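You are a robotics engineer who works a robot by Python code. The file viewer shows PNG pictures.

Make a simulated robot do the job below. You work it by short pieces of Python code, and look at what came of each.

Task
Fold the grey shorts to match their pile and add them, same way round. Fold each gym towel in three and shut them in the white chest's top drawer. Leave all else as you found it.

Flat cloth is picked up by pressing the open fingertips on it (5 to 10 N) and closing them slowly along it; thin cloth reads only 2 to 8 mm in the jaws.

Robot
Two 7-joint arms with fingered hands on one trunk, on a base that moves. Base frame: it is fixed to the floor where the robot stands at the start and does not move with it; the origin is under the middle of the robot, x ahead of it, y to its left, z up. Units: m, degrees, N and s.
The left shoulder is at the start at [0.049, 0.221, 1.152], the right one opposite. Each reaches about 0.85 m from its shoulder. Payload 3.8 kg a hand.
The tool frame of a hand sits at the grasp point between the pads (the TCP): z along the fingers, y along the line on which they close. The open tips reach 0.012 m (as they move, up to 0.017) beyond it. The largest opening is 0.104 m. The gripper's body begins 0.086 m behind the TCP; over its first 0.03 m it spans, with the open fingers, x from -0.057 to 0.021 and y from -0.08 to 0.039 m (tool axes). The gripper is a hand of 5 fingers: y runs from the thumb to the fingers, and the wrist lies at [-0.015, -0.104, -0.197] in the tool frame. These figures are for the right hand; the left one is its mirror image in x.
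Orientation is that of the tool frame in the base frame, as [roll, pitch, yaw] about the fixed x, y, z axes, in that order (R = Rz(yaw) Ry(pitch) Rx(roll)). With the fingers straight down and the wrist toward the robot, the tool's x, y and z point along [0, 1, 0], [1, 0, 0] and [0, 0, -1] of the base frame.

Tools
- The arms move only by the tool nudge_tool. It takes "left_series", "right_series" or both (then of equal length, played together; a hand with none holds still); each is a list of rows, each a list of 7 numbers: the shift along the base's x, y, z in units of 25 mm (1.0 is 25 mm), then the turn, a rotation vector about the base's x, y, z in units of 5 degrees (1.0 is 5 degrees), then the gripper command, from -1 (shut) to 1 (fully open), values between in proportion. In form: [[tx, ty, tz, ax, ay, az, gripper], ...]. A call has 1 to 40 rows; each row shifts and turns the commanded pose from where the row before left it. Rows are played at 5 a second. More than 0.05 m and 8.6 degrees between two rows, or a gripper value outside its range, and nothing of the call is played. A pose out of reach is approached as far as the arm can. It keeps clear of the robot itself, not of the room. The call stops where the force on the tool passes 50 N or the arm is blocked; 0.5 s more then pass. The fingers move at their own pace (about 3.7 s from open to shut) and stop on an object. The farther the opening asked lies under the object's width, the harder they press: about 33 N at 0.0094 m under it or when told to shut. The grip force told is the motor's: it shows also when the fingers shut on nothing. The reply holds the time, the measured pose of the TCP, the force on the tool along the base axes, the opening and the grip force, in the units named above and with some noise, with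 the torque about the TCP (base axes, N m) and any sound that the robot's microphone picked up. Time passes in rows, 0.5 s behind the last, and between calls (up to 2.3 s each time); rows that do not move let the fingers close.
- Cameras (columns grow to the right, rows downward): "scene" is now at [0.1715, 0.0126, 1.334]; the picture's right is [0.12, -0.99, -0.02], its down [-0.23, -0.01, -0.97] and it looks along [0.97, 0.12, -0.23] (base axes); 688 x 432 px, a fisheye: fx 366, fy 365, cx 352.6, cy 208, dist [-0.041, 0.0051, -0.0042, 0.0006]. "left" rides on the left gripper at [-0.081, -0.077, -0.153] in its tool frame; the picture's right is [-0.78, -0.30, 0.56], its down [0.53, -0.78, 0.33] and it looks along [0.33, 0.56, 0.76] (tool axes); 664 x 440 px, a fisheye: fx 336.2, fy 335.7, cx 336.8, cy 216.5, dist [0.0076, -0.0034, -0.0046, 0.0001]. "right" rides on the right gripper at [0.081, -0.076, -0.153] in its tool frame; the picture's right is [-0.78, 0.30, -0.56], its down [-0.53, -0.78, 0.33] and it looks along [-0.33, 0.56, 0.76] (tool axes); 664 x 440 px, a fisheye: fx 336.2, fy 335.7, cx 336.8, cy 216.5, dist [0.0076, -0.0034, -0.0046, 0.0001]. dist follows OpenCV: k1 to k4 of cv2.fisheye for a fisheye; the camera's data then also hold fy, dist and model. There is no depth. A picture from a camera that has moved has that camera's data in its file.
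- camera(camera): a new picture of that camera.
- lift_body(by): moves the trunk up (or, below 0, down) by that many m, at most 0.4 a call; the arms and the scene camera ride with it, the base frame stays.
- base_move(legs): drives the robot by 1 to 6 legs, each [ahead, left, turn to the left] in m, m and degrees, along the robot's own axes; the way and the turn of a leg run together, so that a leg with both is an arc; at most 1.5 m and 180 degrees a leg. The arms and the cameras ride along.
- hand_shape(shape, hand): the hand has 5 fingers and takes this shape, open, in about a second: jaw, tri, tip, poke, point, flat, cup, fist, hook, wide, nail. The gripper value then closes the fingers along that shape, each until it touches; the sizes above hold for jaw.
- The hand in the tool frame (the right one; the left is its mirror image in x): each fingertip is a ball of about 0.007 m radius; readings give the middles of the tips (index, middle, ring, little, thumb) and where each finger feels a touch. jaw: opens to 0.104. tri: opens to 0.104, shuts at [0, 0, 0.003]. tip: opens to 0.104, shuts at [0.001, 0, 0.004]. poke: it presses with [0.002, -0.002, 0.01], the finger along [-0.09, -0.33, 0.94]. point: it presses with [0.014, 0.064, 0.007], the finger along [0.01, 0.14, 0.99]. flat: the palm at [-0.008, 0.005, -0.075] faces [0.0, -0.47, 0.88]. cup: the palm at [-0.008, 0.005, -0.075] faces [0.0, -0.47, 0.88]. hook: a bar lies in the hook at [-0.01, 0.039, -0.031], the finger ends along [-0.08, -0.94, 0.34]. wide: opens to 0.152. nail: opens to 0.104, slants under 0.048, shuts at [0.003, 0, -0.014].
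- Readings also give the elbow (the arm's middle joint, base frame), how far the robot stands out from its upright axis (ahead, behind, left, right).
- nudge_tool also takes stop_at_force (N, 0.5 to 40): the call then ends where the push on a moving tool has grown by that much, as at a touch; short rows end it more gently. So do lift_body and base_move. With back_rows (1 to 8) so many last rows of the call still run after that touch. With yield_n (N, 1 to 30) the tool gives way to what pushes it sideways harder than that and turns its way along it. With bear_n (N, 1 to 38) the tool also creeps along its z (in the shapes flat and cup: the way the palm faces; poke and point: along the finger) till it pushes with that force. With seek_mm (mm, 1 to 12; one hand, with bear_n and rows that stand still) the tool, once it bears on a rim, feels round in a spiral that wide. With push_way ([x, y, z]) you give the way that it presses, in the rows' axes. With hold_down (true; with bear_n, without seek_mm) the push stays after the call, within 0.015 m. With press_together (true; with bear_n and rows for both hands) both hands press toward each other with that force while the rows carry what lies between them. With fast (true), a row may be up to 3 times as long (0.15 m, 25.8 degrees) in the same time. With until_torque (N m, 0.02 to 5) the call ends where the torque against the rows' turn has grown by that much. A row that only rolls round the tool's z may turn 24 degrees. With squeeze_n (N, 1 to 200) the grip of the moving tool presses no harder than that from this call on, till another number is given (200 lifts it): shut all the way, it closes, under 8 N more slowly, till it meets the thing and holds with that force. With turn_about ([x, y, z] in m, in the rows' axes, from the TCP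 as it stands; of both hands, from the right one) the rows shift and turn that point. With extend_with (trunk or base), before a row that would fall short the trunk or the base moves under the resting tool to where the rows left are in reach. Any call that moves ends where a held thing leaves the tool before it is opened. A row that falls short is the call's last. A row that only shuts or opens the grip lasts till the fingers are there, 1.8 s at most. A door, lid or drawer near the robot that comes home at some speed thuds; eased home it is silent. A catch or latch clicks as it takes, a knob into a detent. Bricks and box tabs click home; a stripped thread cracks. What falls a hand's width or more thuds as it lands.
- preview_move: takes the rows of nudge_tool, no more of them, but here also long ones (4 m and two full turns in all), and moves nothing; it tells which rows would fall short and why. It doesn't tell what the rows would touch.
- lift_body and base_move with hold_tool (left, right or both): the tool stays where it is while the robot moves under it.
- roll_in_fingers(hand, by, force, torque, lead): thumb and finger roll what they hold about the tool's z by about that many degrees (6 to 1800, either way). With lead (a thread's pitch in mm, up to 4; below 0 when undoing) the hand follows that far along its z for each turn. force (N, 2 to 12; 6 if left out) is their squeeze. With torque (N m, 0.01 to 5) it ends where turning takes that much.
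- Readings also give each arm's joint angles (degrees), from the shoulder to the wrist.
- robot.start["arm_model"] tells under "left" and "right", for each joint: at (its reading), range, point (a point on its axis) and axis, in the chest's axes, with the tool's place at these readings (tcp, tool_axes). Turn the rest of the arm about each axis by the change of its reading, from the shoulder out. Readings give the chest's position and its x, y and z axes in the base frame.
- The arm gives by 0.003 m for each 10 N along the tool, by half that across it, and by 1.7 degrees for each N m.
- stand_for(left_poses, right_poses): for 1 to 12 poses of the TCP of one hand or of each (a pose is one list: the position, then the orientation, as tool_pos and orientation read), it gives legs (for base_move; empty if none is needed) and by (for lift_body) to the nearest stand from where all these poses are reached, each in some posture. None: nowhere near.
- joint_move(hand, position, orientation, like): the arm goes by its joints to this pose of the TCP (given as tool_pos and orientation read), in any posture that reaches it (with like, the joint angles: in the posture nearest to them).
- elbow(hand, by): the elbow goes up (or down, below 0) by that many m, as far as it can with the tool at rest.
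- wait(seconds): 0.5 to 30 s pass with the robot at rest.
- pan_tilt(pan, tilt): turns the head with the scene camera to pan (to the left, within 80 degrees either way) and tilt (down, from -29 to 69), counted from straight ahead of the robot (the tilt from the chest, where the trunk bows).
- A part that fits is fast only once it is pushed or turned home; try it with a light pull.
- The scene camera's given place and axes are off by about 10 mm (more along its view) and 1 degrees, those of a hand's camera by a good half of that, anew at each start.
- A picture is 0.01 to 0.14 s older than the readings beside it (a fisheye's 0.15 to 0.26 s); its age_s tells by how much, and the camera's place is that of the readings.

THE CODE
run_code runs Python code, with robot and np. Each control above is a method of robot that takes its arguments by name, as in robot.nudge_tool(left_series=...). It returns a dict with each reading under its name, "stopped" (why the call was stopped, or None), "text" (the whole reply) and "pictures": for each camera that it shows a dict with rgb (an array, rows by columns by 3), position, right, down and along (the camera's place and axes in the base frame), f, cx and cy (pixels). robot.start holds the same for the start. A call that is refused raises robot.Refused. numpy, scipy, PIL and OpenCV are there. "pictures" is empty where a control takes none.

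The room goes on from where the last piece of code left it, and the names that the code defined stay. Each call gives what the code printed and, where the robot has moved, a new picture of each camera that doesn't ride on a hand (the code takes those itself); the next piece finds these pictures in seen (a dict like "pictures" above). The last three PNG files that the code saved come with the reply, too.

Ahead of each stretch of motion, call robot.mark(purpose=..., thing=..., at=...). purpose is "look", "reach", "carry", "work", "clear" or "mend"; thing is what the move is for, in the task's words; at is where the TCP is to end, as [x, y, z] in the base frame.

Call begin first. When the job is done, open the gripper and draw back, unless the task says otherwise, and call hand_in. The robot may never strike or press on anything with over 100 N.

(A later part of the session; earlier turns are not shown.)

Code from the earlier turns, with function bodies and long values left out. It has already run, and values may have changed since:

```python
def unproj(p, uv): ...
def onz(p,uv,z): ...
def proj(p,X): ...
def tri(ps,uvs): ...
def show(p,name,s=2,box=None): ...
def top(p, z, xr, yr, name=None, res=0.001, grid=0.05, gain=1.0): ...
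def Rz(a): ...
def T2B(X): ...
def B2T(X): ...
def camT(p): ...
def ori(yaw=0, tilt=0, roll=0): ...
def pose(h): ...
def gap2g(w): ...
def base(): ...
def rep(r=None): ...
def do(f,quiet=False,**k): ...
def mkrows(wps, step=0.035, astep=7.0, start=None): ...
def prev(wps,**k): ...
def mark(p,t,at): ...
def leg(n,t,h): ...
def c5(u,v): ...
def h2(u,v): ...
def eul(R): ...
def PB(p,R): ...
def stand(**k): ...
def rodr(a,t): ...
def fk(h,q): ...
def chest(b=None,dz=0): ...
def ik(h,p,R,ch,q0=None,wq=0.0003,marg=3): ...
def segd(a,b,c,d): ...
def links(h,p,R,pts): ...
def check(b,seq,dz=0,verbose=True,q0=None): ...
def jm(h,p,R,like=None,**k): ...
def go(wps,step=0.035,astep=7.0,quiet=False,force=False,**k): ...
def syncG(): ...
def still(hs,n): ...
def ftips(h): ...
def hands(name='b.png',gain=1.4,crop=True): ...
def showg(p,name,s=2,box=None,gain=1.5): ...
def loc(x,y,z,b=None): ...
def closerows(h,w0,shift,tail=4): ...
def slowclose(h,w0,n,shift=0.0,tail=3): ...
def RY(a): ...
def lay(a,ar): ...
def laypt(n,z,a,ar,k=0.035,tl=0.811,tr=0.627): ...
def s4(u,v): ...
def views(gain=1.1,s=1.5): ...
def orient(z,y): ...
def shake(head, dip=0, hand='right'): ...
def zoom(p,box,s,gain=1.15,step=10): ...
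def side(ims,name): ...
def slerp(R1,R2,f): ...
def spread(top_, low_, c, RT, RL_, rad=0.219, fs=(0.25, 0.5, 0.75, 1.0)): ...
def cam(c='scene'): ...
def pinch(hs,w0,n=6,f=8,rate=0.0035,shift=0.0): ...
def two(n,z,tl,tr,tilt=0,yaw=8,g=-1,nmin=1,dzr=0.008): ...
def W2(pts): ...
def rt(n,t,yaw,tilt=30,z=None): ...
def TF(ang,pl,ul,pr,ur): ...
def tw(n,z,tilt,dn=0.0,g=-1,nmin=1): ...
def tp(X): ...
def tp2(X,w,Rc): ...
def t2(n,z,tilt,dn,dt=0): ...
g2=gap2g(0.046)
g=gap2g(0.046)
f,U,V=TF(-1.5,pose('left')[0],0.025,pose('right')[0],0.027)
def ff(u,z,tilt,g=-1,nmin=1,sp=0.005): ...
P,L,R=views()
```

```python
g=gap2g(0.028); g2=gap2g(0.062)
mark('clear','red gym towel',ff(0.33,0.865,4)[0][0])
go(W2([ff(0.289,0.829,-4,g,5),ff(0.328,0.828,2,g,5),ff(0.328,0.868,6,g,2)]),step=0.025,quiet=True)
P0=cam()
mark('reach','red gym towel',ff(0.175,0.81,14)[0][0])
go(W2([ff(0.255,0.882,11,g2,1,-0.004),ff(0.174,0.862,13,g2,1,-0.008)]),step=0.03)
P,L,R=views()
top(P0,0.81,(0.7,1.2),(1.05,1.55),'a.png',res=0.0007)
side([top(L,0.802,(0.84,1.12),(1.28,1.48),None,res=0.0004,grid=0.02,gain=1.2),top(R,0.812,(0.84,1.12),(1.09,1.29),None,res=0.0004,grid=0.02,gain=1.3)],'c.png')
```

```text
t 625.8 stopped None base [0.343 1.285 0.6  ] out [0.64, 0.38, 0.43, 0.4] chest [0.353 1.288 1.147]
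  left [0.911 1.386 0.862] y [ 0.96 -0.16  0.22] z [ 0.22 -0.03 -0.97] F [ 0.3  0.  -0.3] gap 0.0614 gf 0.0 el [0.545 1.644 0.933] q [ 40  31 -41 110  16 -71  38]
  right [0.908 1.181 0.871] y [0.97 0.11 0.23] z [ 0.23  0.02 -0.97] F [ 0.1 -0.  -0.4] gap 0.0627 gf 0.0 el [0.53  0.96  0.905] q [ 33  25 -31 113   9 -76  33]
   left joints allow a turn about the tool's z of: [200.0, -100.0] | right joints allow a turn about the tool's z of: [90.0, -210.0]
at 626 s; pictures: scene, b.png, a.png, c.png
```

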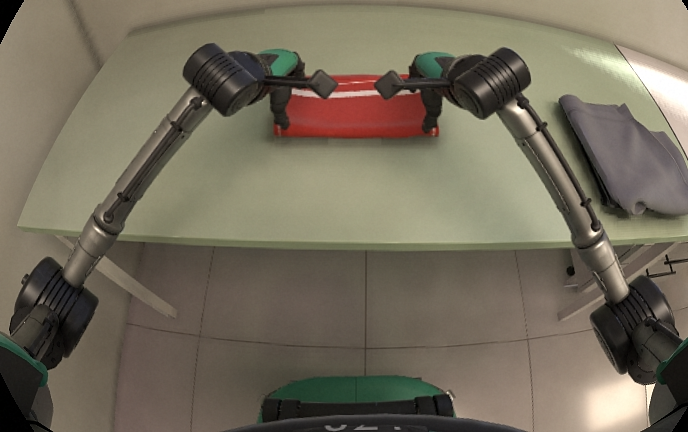

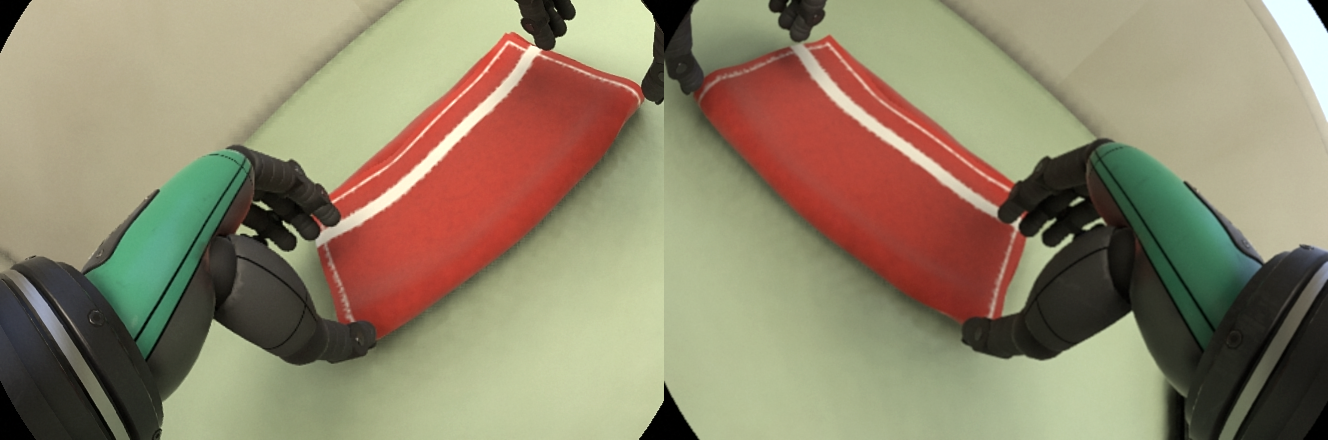

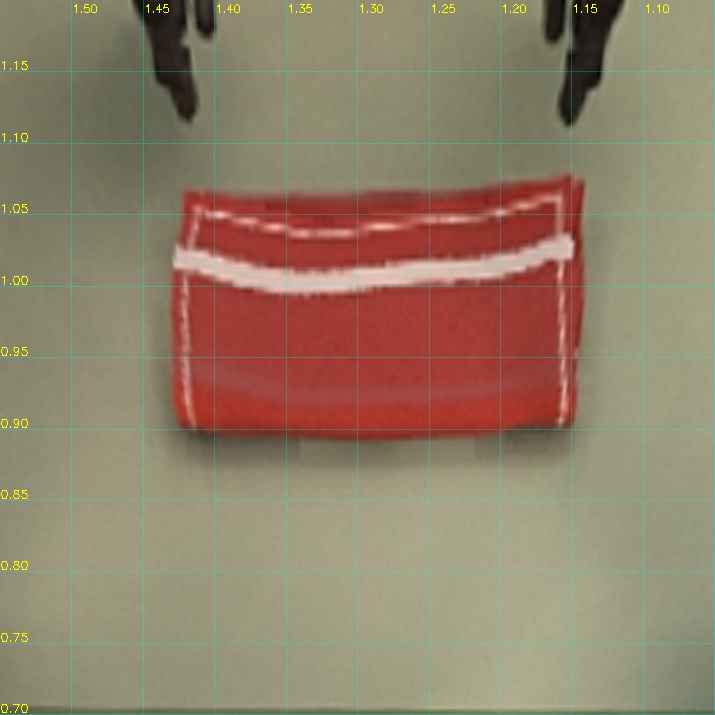

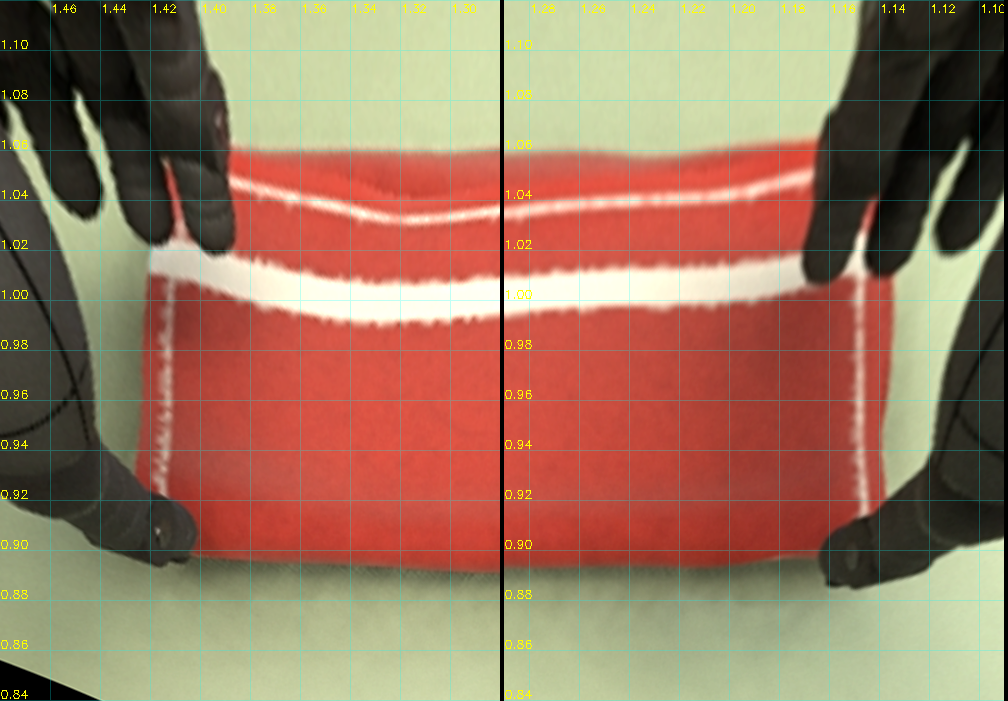

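```python
g=gap2g(0.058)
go({'left':[([0.906,1.384,0.822],ori(-9,13),g)],'right':[([0.905,1.180,0.831],ori(7,13),g)]},step=0.015,quiet=True)
pinch(['left','right'],0.058,shift=0.55)
```

```text
['left_touch: [-, -, -, -, [-0.0023, -0.0422, 0.0118]]', 'right_touch: [-, -, -, -, [0.0034, -0.0407, 0.0123]]']
t 636.3 stopped None base [0.343 1.285 0.6  ] out [0.64, 0.38, 0.42, 0.4] chest [0.35  1.288 1.148]
  left [0.923 1.38  0.809] y [ 0.96 -0.15  0.24] z [ 0.23 -0.04 -0.97] F [-1.  -0.7  8.3] gap 0.0129 gf 33.3 el [0.536 1.632 0.919] q [ 37  28 -43 103  11 -62  39]
  right [0.923 1.184 0.819] y [0.96 0.12 0.23] z [ 0.23  0.03 -0.97] F [-0.3  1.7  9.4] gap 0.0086 gf 32.8 el [0.522 0.966 0.898] q [ 31  24 -32 105   8 -66  32]
   left joints allow a turn about the tool's z of: [190.0, -170.0] | right joints allow a turn about the tool's z of: [130.0, -200.0]
left z [0.814, 0.824] y: index 0.0161 mid 0.0156 thumb -0.0031
right z [0.814, 0.824] y: index 0.013 mid 0.0149 thumb -0.0022
at 636 s; pictures: scene, c.png
```

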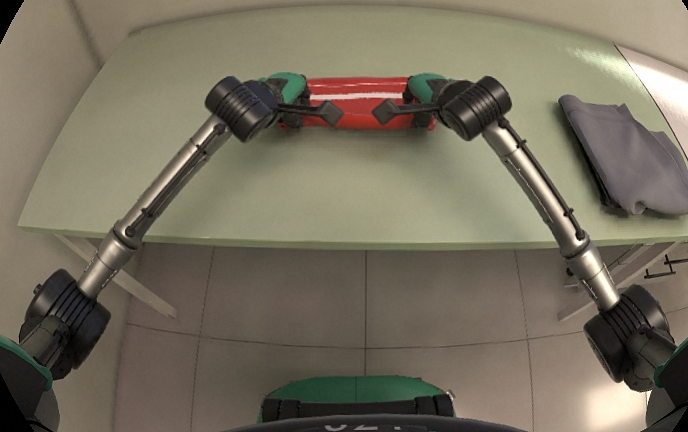

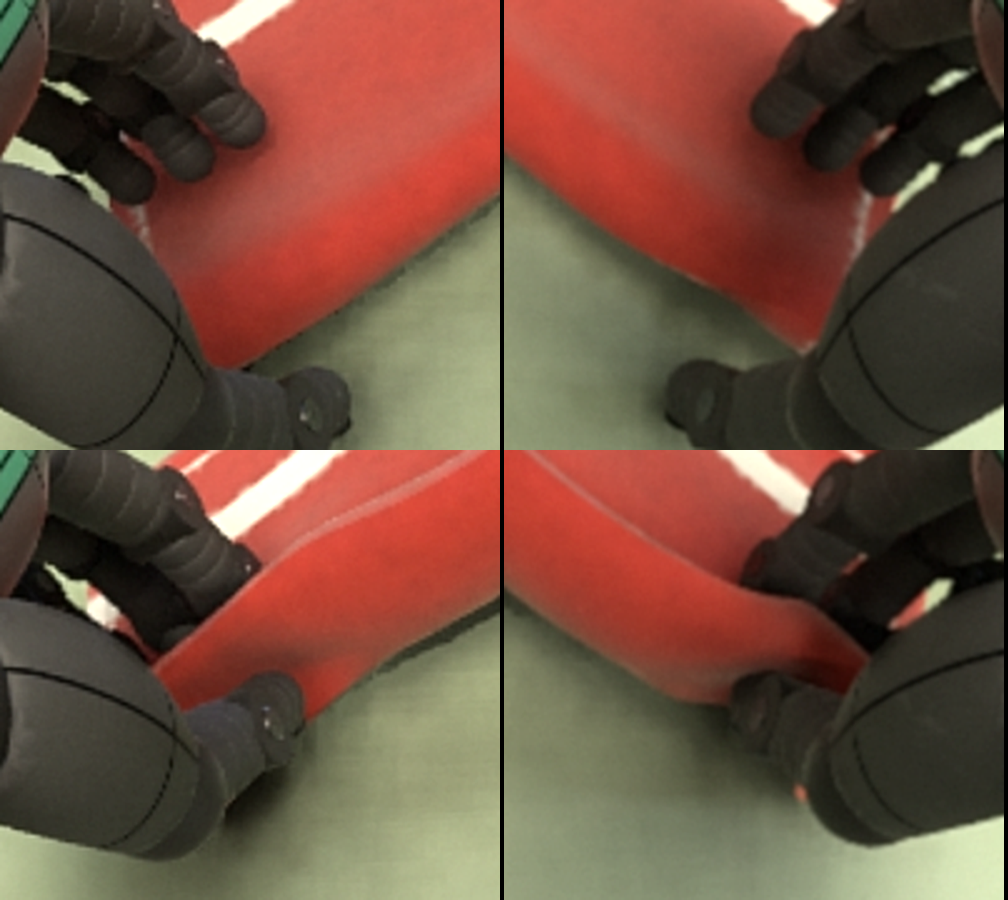

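```python
mark('carry','red gym towel',[0.63,0.263,0.745])
go(W2([two(0.93,0.87,1.381,1.185,tilt=17),two(0.932,0.96,1.381,1.185,tilt=18),two(0.925,1.055,1.381,1.185,tilt=18)]),step=0.028)
P,L,R=views()
```

```text
t 639.1 stopped None base [0.343 1.285 0.6  ] out [0.63, 0.38, 0.39, 0.37] chest [0.353 1.287 1.148]
  left [0.926 1.381 1.048] y [ 0.95 -0.13  0.3 ] z [ 0.29 -0.04 -0.96] F [ 0.4 -2.  -0.7] gap 0.0079 gf 33.0 el [0.619 1.614 0.991] q [ 60  24 -34 112  23 -92  34]
  right [0.925 1.183 1.056] y [0.95 0.13 0.3 ] z [ 0.3   0.04 -0.95] F [-0.3  1.9 -0.6] gap 0.005 gf 32.7 el [0.617 0.987 0.969] q [ 55  19 -25 114  19 -95  26]
   left joints allow a turn about the tool's z of: [200.0, -40.0] | right joints allow a turn about the tool's z of: [40.0, -200.0]
at 639 s; pictures: scene, a.png, b.png
```

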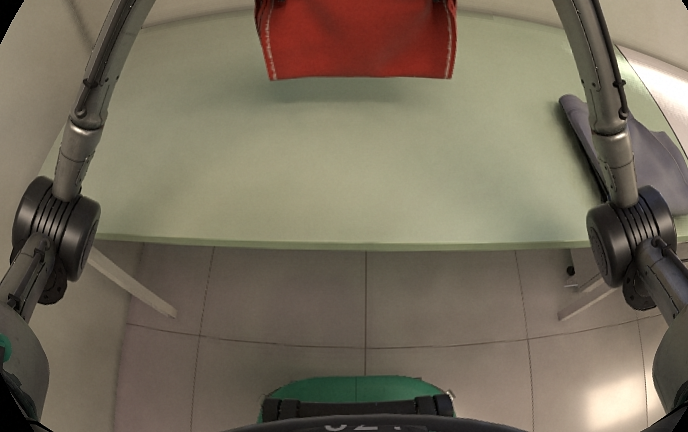

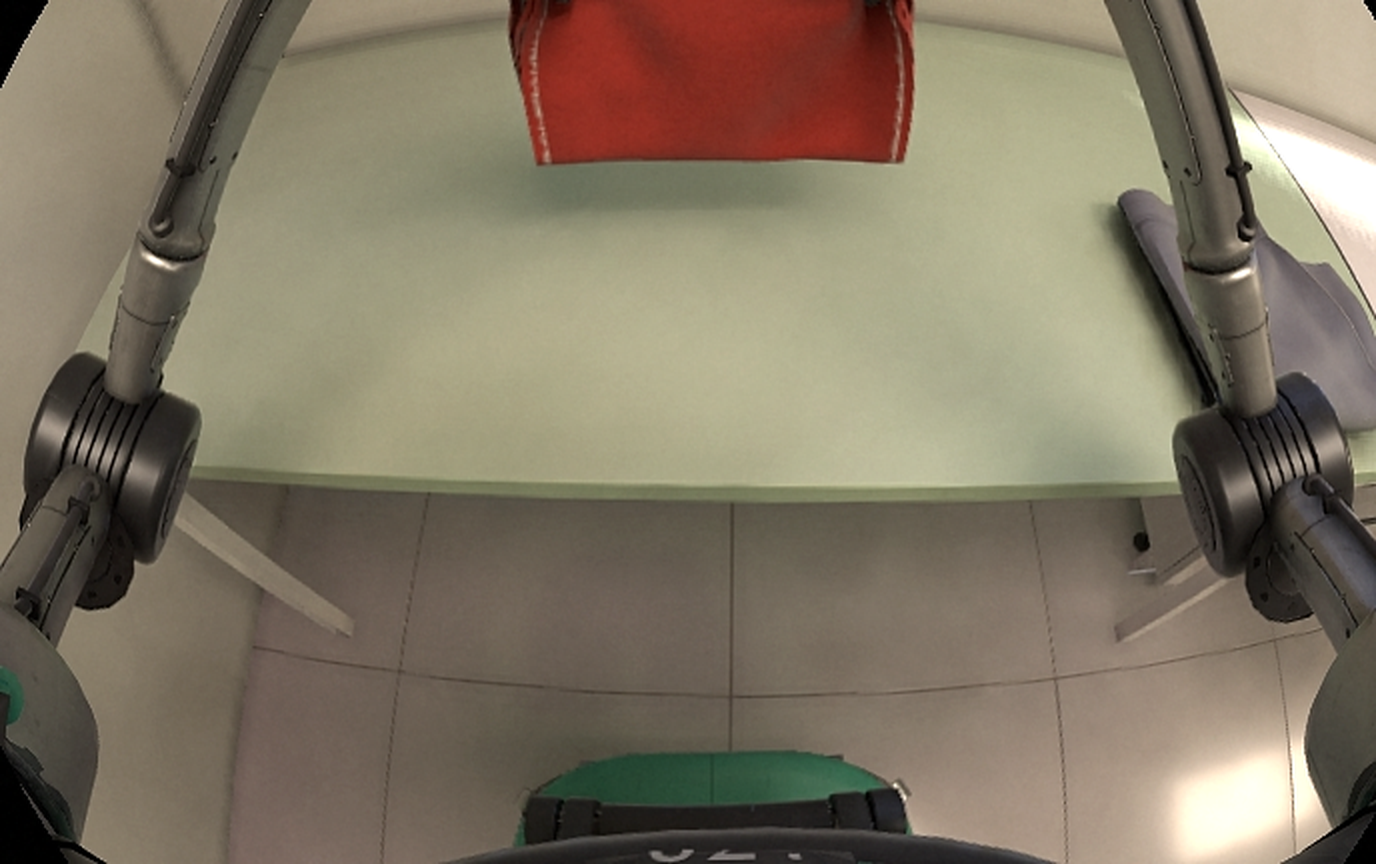

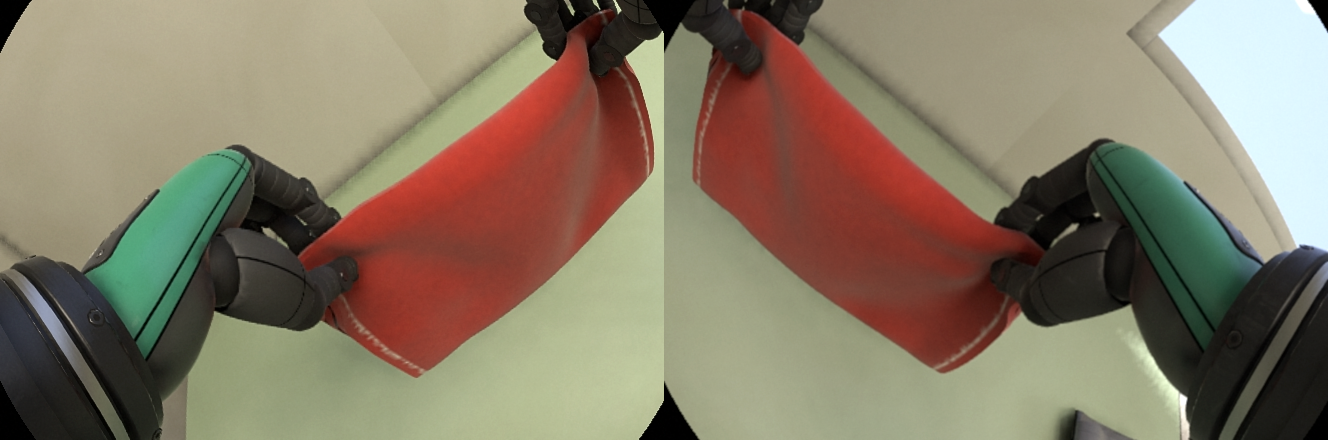

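```python
print(tri([P,L],[(538/2,164/2),(418,377)]),tri([P,R],[(904/2,162/2),(942-664,373)]))
do('base_move',legs=[leg(0.115,0.9,0.2),[0.0,-0.73,0.0]])
P,L,R=views()
top(P,0.71,(0.40,0.85),(-0.1,0.46),'c.png',res=0.0007)
print('chest top',onz(P,np.array([(412,214),(968,206)])/2,0.80))
```

```text
(array([0.908, 1.411, 0.918]), [3.1798801003329555, 5.8263731777356185]) (array([0.913, 1.141, 0.923]), [3.10423739157291, 5.5879547751575736])
t 647.6 stopped None base [ 0.098  0.17  -0.9  ] out [0.63, 0.36, 0.39, 0.37] chest [0.108 0.165 1.148]
  left [0.684 0.244 1.048] y [ 0.94 -0.15  0.3 ] z [ 0.29 -0.04 -0.96] F [ 0.4 -2.3 -0.6] gap 0.0079 gf 32.7 el [0.382 0.487 0.991] q [ 60  24 -34 112  23 -92  34]
  right [0.678 0.046 1.056] y [0.95 0.1  0.3 ] z [ 0.3   0.04 -0.95] F [-0.   1.7 -0.6] gap 0.005 gf 32.6 el [ 0.364 -0.14   0.969] q [ 55  19 -25 113  19 -95  26]
chest top [[ 0.759  0.443  0.8  ]
 [ 0.757 -0.1    0.8  ]]
at 648 s; pictures: scene, a.png, b.png, c.png
```

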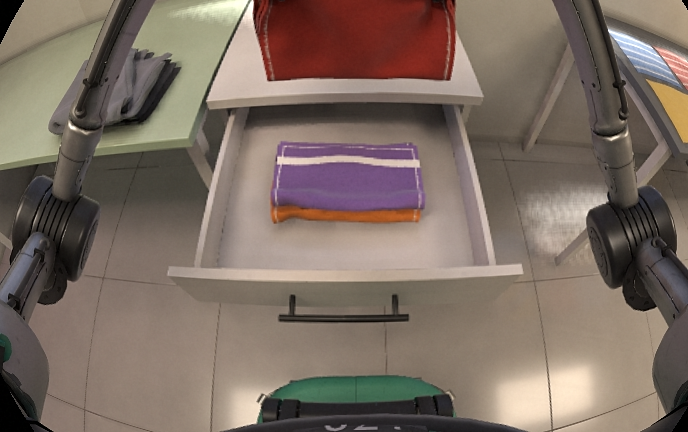

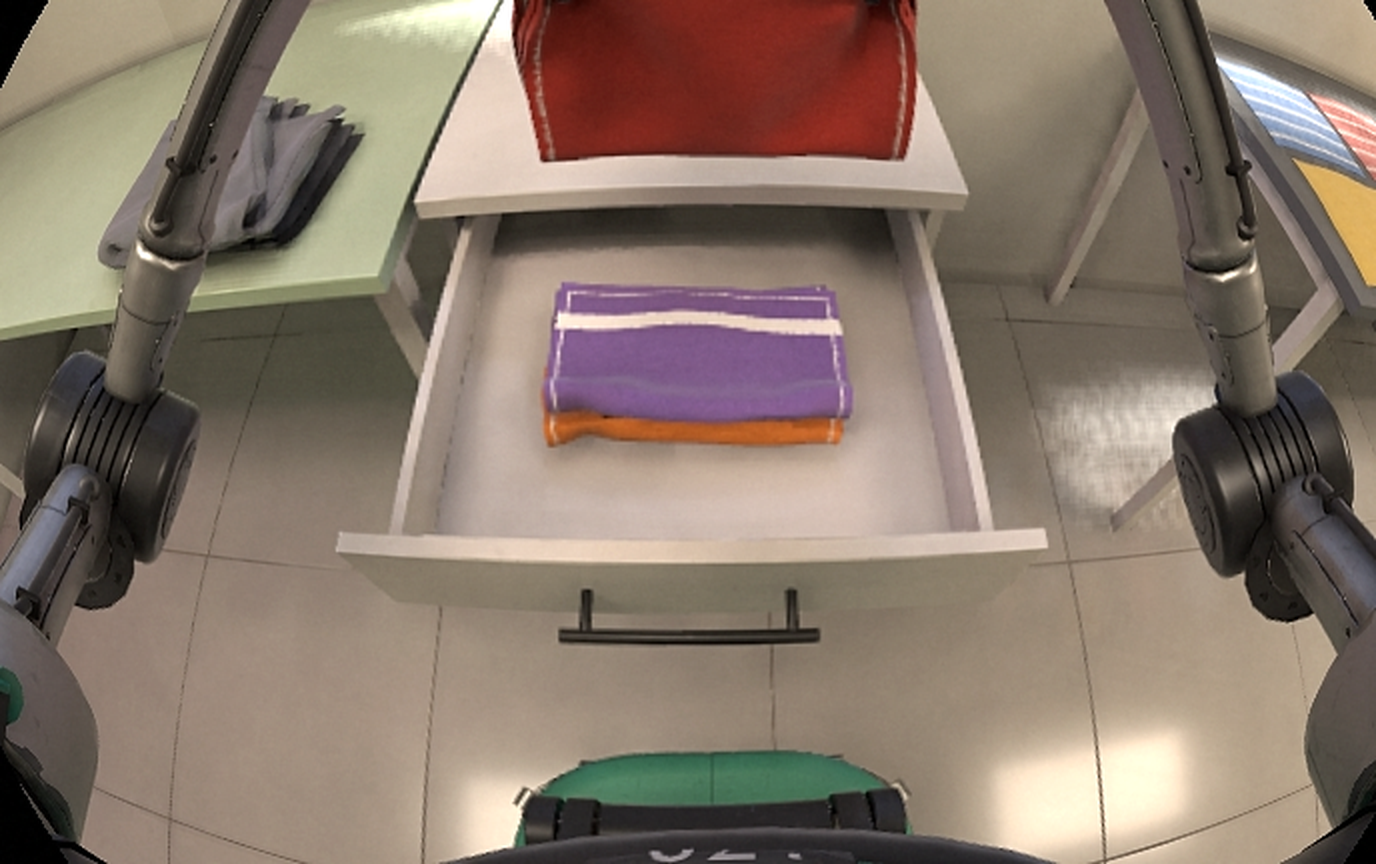

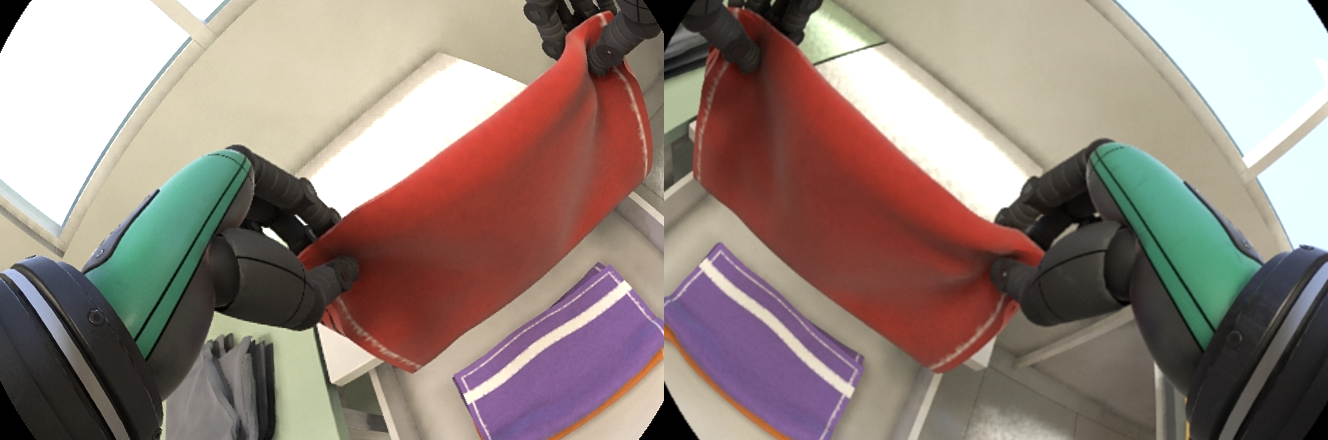

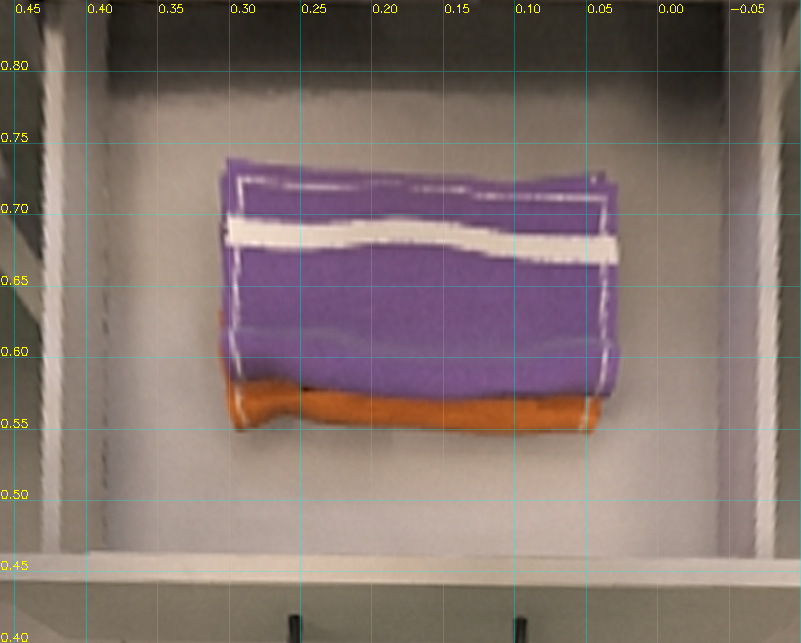

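```python
tl,tr=0.263,0.067
mark('carry','red gym towel',[0.622,tl,0.748])
go(W2([tw(0.73,0.96,16),tw(0.741,0.848,15,-0.003)]),step=0.03,quiet=True)
go(W2([tw(0.725,0.818,15,-0.003),tw(0.685,0.787,18,-0.002),tw(0.648,0.763,21)]),step=0.018)
P,L,R=views()
```

```text
t 652.1 stopped None base [ 0.098  0.17  -0.9  ] out [0.6, 0.36, 0.43, 0.4] chest [0.107 0.168 1.148]
  left [0.648 0.262 0.764] y [ 0.93 -0.13  0.36] z [ 0.35 -0.05 -0.93] F [ 0.4 -1.7 -0.9] gap 0.0079 gf 33.0 el [0.238 0.518 0.893] q [ 22  30 -40 108  -7 -53  48]
  right [0.648 0.067 0.772] y [0.93 0.13 0.36] z [ 0.35  0.04 -0.93] F [ 0.1  1.8 -0.2] gap 0.005 gf 32.3 el [ 0.215 -0.155  0.876] q [ 19  23 -33 108  -6 -53  37]
   left joints allow a turn about the tool's z of: [230.0, -90.0] | right joints allow a turn about the tool's z of: [70.0, -230.0]
at 652 s; pictures: scene, a.png, b.png
```

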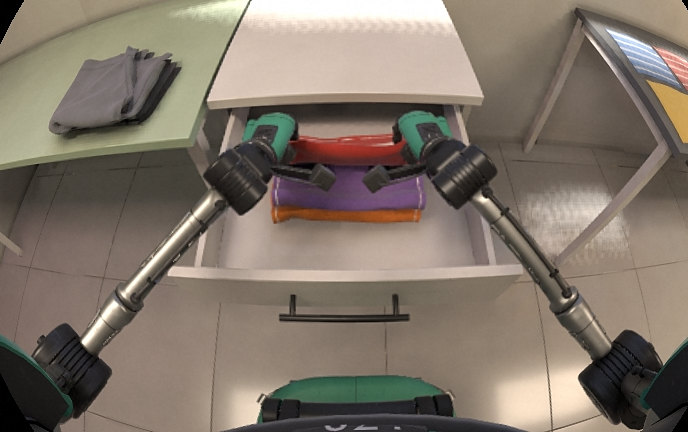

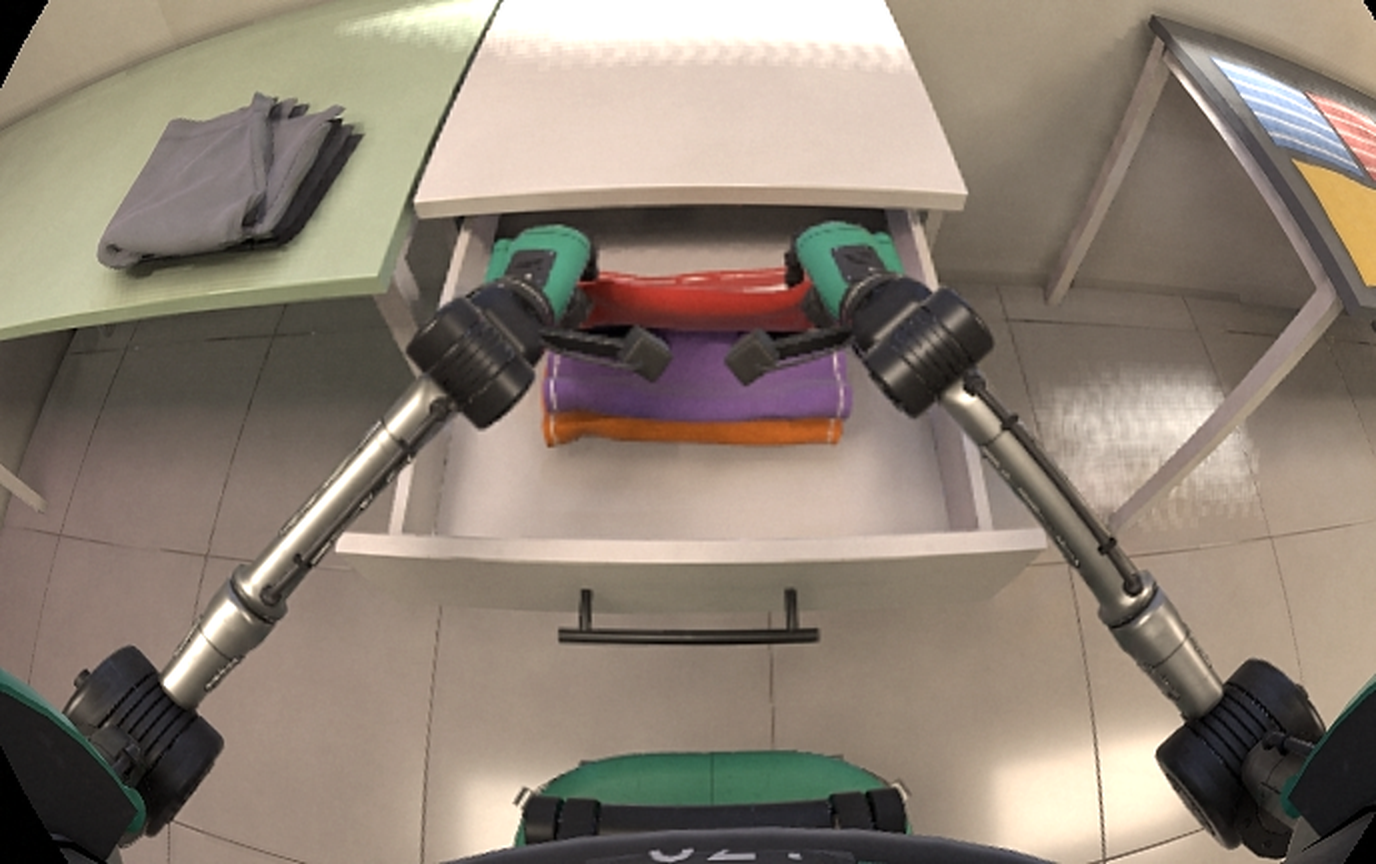

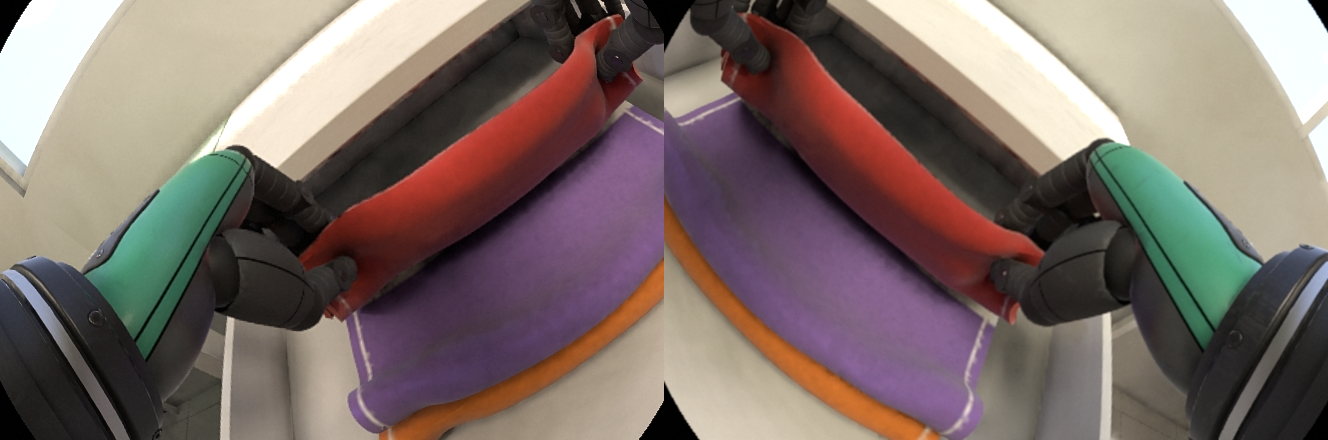

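```python
go(W2([tw(0.617,0.741,23)]),step=0.009,quiet=True)
mark('clear','red gym towel',[0.60,0.32,0.90])
g=gap2g(0.045)
go(W2([tw(0.597,0.748,15,0,g,8),tw(0.583,0.762,11,0,g,3),tw(0.58,0.80,10,0,g)]),step=0.02,quiet=True)
go(W2([two(0.585,0.875,tl+0.06,tr-0.04,tilt=14,g=g)]),step=0.04)
P,L,R=views()
top(P,0.73,(0.42,0.85),(-0.08,0.44),'c.png',res=0.0007)
```

```text
t 658.0 stopped None base [ 0.098  0.17  -0.9  ] out [0.55, 0.36, 0.5, 0.44] chest [0.108 0.168 1.147]
  left [0.585 0.323 0.875] y [ 0.96 -0.14  0.24] z [ 0.24 -0.03 -0.97] F [ 0.2 -0.3 -0.3] gap 0.0455 gf 0.0 el [0.225 0.586 0.938] q [ 20  46 -26 132  17 -73  41]
  right [0.585 0.027 0.883] y [0.96 0.14 0.24] z [ 0.23  0.03 -0.97] F [-0.3  0.1 -0.1] gap 0.0449 gf 0.1 el [ 0.219 -0.197  0.897] q [ 20  31 -24 131  12 -79  30]
   left joints allow a turn about the tool's z of: [230.0, -80.0] | right joints allow a turn about the tool's z of: [80.0, -230.0]
at 658 s; pictures: scene, a.png, b.png, c.png
```

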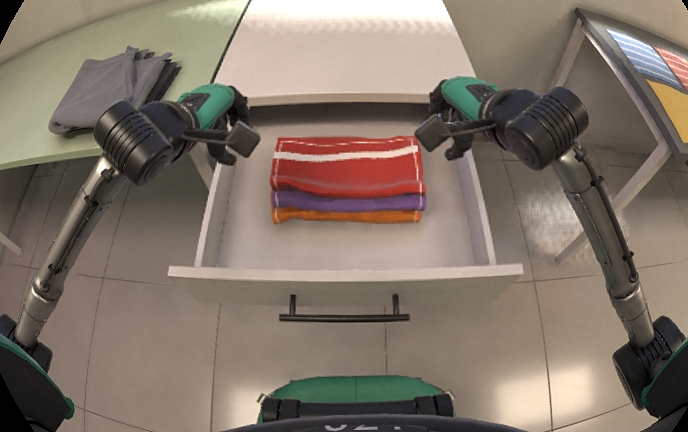

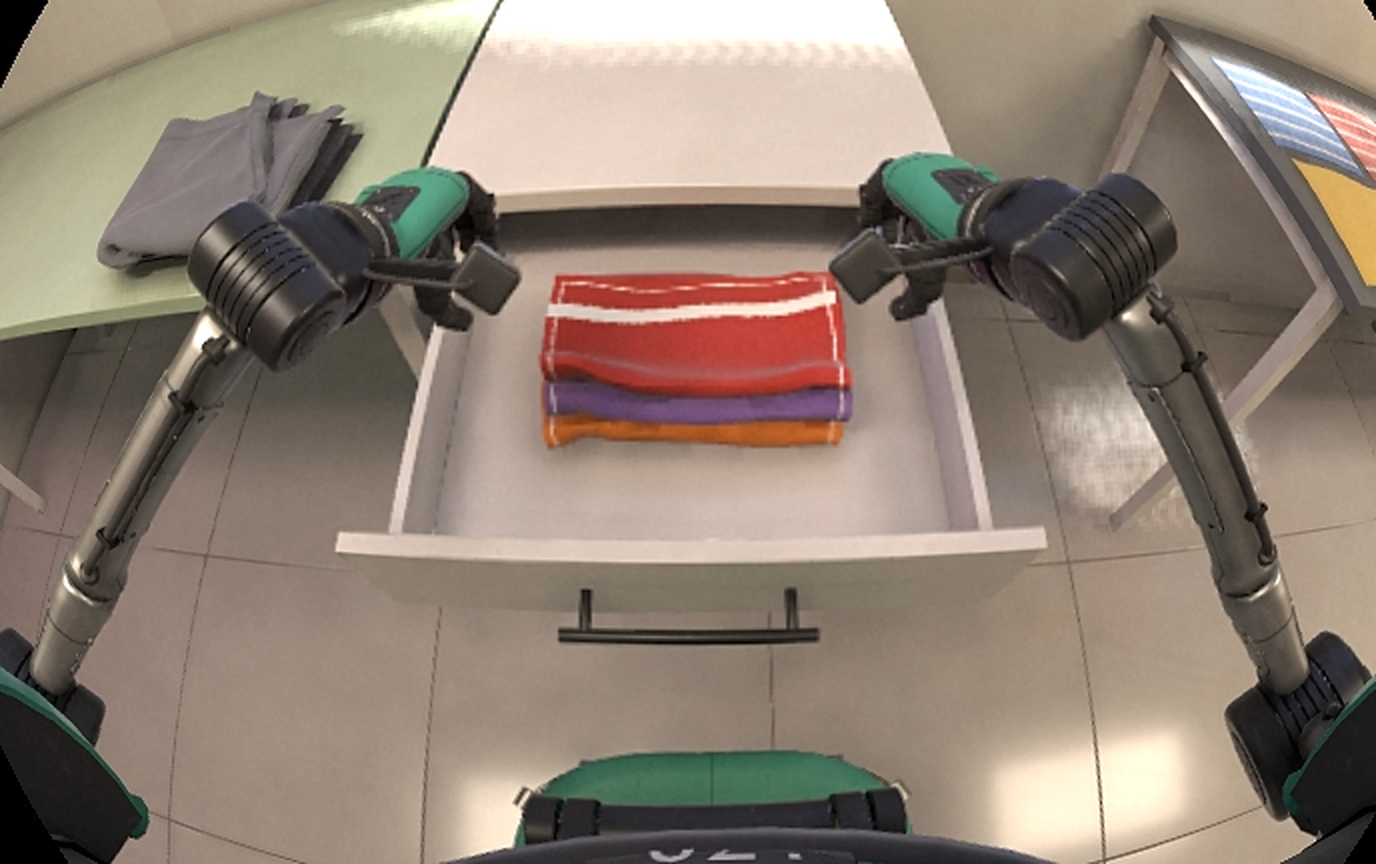

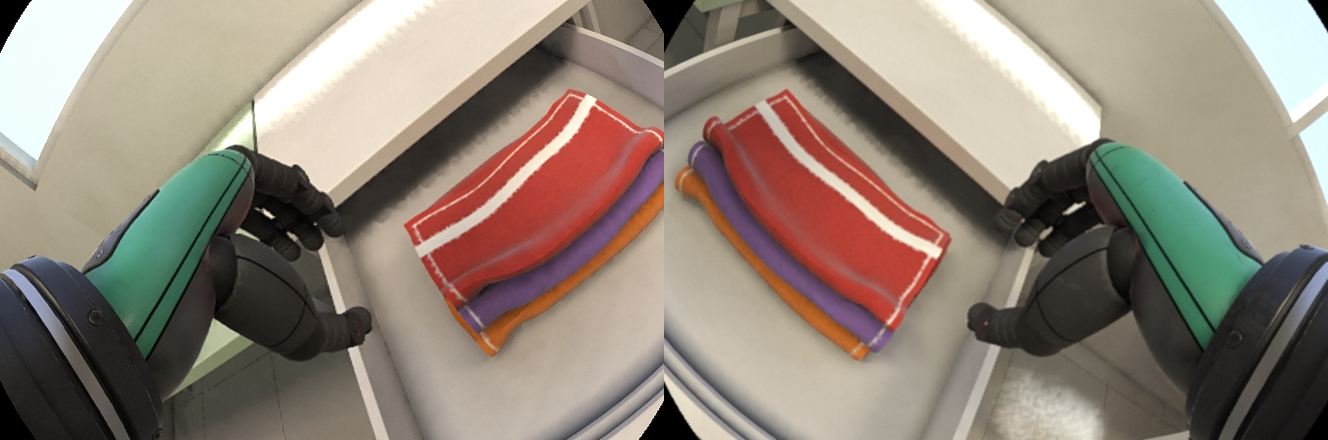

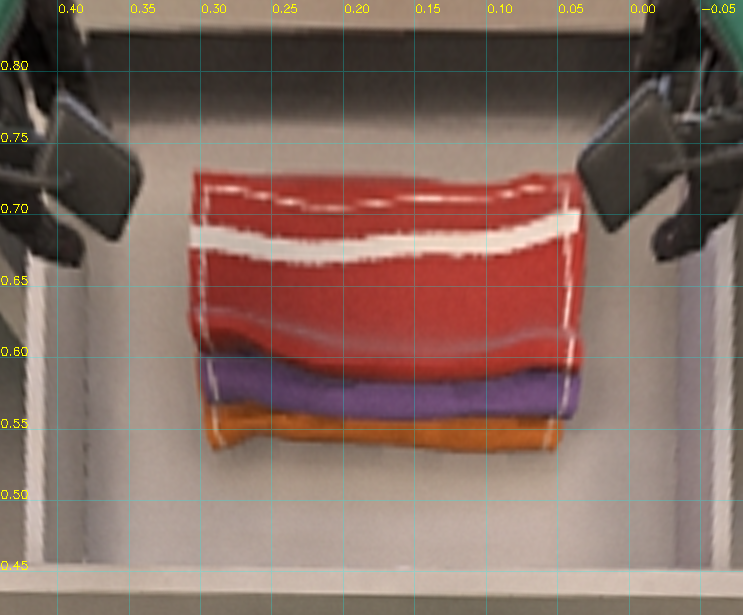

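```python
side([zoom(L,(390,200,520,370),5),zoom(R,(0,70,130,240),5)],'a.png')
side([zoom(L,(540,70,664,240),5),zoom(R,(170,210,300,380),5)],'b.png')
showg(P,'c.png',6,(255,120,440,235),1.1)
```

```text
at 658 s; pictures: a.png, b.png, c.png
```

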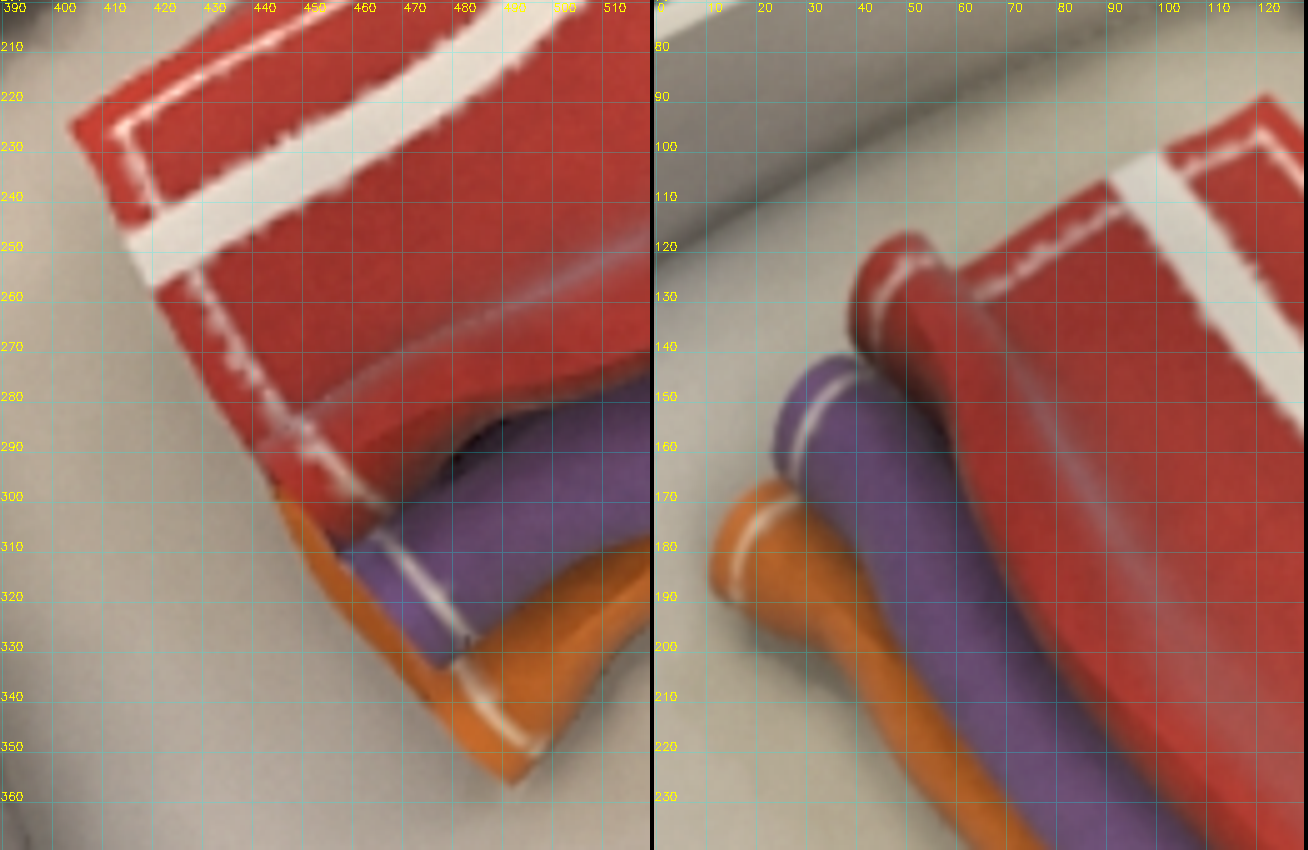

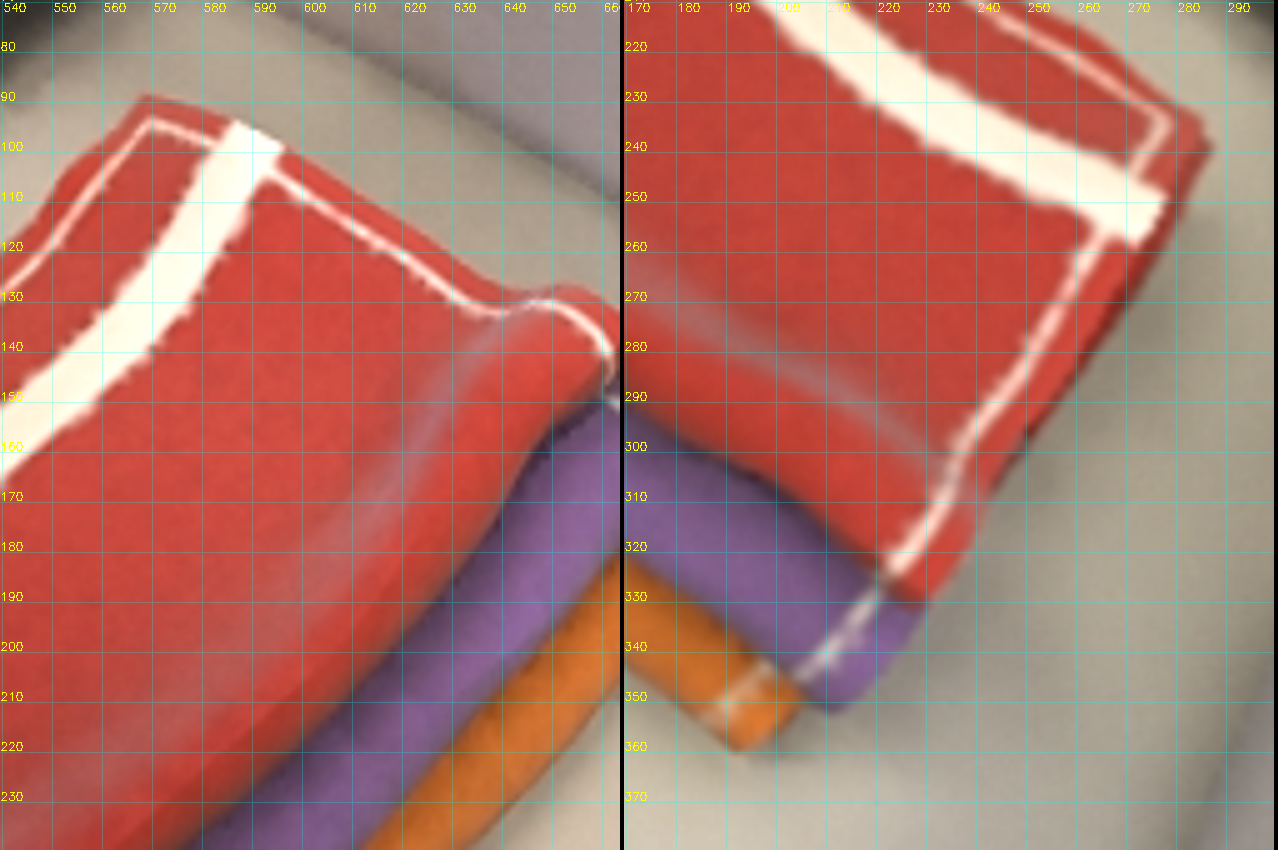

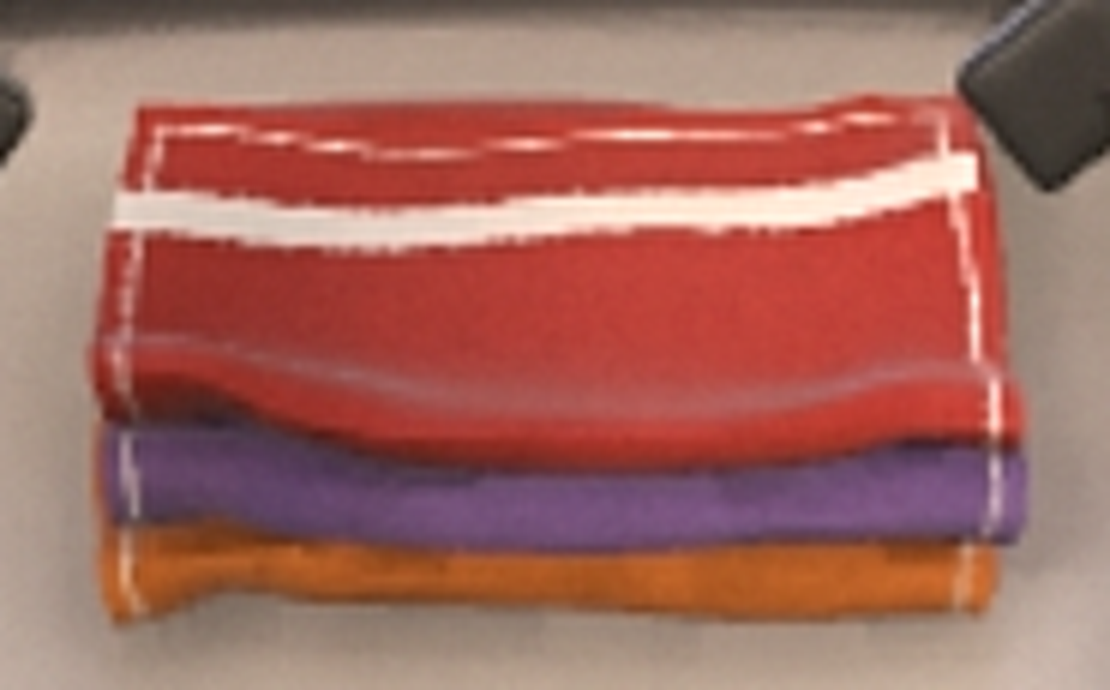

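```python
A=tri([L,R],[(414,226),(121,96)]); B=tri([L,R],[(570,94),(278,234)]); print(A,B)
def ont(p,uvs,t):
    out=[]
    for uv in uvs:
        a=onz(p,[uv],0.70)[0]; b=onz(p,[uv],0.80)[0]; s=(t-a[1])/(b[1]-a[1]); out.append(a+s*(b-a))
    return np.round(out,3)
print('left profile (R cam)\n',ont(R,[(121,96),(94,111),(64,129),(53,121),(46,126),(44,140),(37,146),(27,162),(22,173),(16,188)],A[0][1]))
print('right profile (L cam)\n',ont(L,[(570,94),(595,105),(632,130),(642,132),(650,130),(661,139)],B[0][1]))
print('fold top tri',tri([L,R],[(450,289),(51,122)]),tri([L,R],[(652,131),(231,314)]))
print('chest corners tri',tri([L,P],[(600,0),(967/2,194/2)]))
```

```text
(array([0.721, 0.286, 0.722]), [2.7949531842319493, 2.6695696485039613]) (array([0.723, 0.031, 0.716]), [1.51002816569009, 1.5327001408554715])
left profile (R cam)
 [[0.724 0.286 0.724]
 [0.679 0.286 0.725]
 [0.634 0.286 0.727]
 [0.617 0.286 0.75 ]
 [0.608 0.286 0.75 ]
 [0.606 0.286 0.731]
 [0.596 0.286 0.73 ]
 [0.582 0.286 0.717]
 [0.574 0.286 0.706]
 [0.563 0.286 0.691]]
right profile (L cam)
 [[0.722 0.031 0.715]
 [0.68  0.031 0.719]
 [0.625 0.031 0.714]
 [0.611 0.031 0.72 ]
 [0.6   0.031 0.731]
 [0.585 0.031 0.728]]
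fold top tri (array([0.614, 0.288, 0.746]), [3.0381952658161997, 2.7602494512771822]) (array([0.595, 0.036, 0.737]), [0.37409936850097075, 0.3716401759424141])
chest corners tri (array([ 0.757, -0.1  ,  0.791]), [14.639852666390443, 9.228344765084607])
at 658 s; pictures: none, as the robot has not moved
```

```python
mark('reach',"white chest's top drawer",[0.39,0.012,0.715])
do('base_move',legs=[leg(-0.095,0.18,-1.2)])
P=cam(); showg(P,'a.png',2,None,1.1)
prev({'right':[([0.365,0.015,0.835],ori(0,35),gap2g(0.02)),([0.362,0.012,0.76],ori(0,58),-1),([0.385,0.012,0.715],ori(0,72),-1)]})
```

```text
t 659.7 stopped None base [-0.098  0.179 -1.1  ] out [0.55, 0.36, 0.5, 0.44] chest [-0.08   0.177  1.147]
  left [0.396 0.332 0.874] y [ 0.96 -0.14  0.24] z [ 0.23 -0.03 -0.97] F [ 0.8 -0.3  0.1] gap 0.0455 gf 0.0 el [0.034 0.595 0.938] q [ 20  46 -26 132  17 -73  42]
  right [0.397 0.036 0.882] y [0.96 0.14 0.24] z [ 0.23  0.03 -0.97] F [ 0.4  0.  -0.2] gap 0.0449 gf 0.0 el [ 0.027 -0.187  0.897] q [ 20  31 -24 131  12 -78  30]
every row is in reach
right fingertips at the last pose, as now bent (base frame): [[0.383, 0.104, 0.743], [0.387, 0.087, 0.743], [0.387, 0.07, 0.744], [0.379, 0.054, 0.75], [0.365, 0.094, 0.686]]
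at 660 s; pictures: scene, a.png
```

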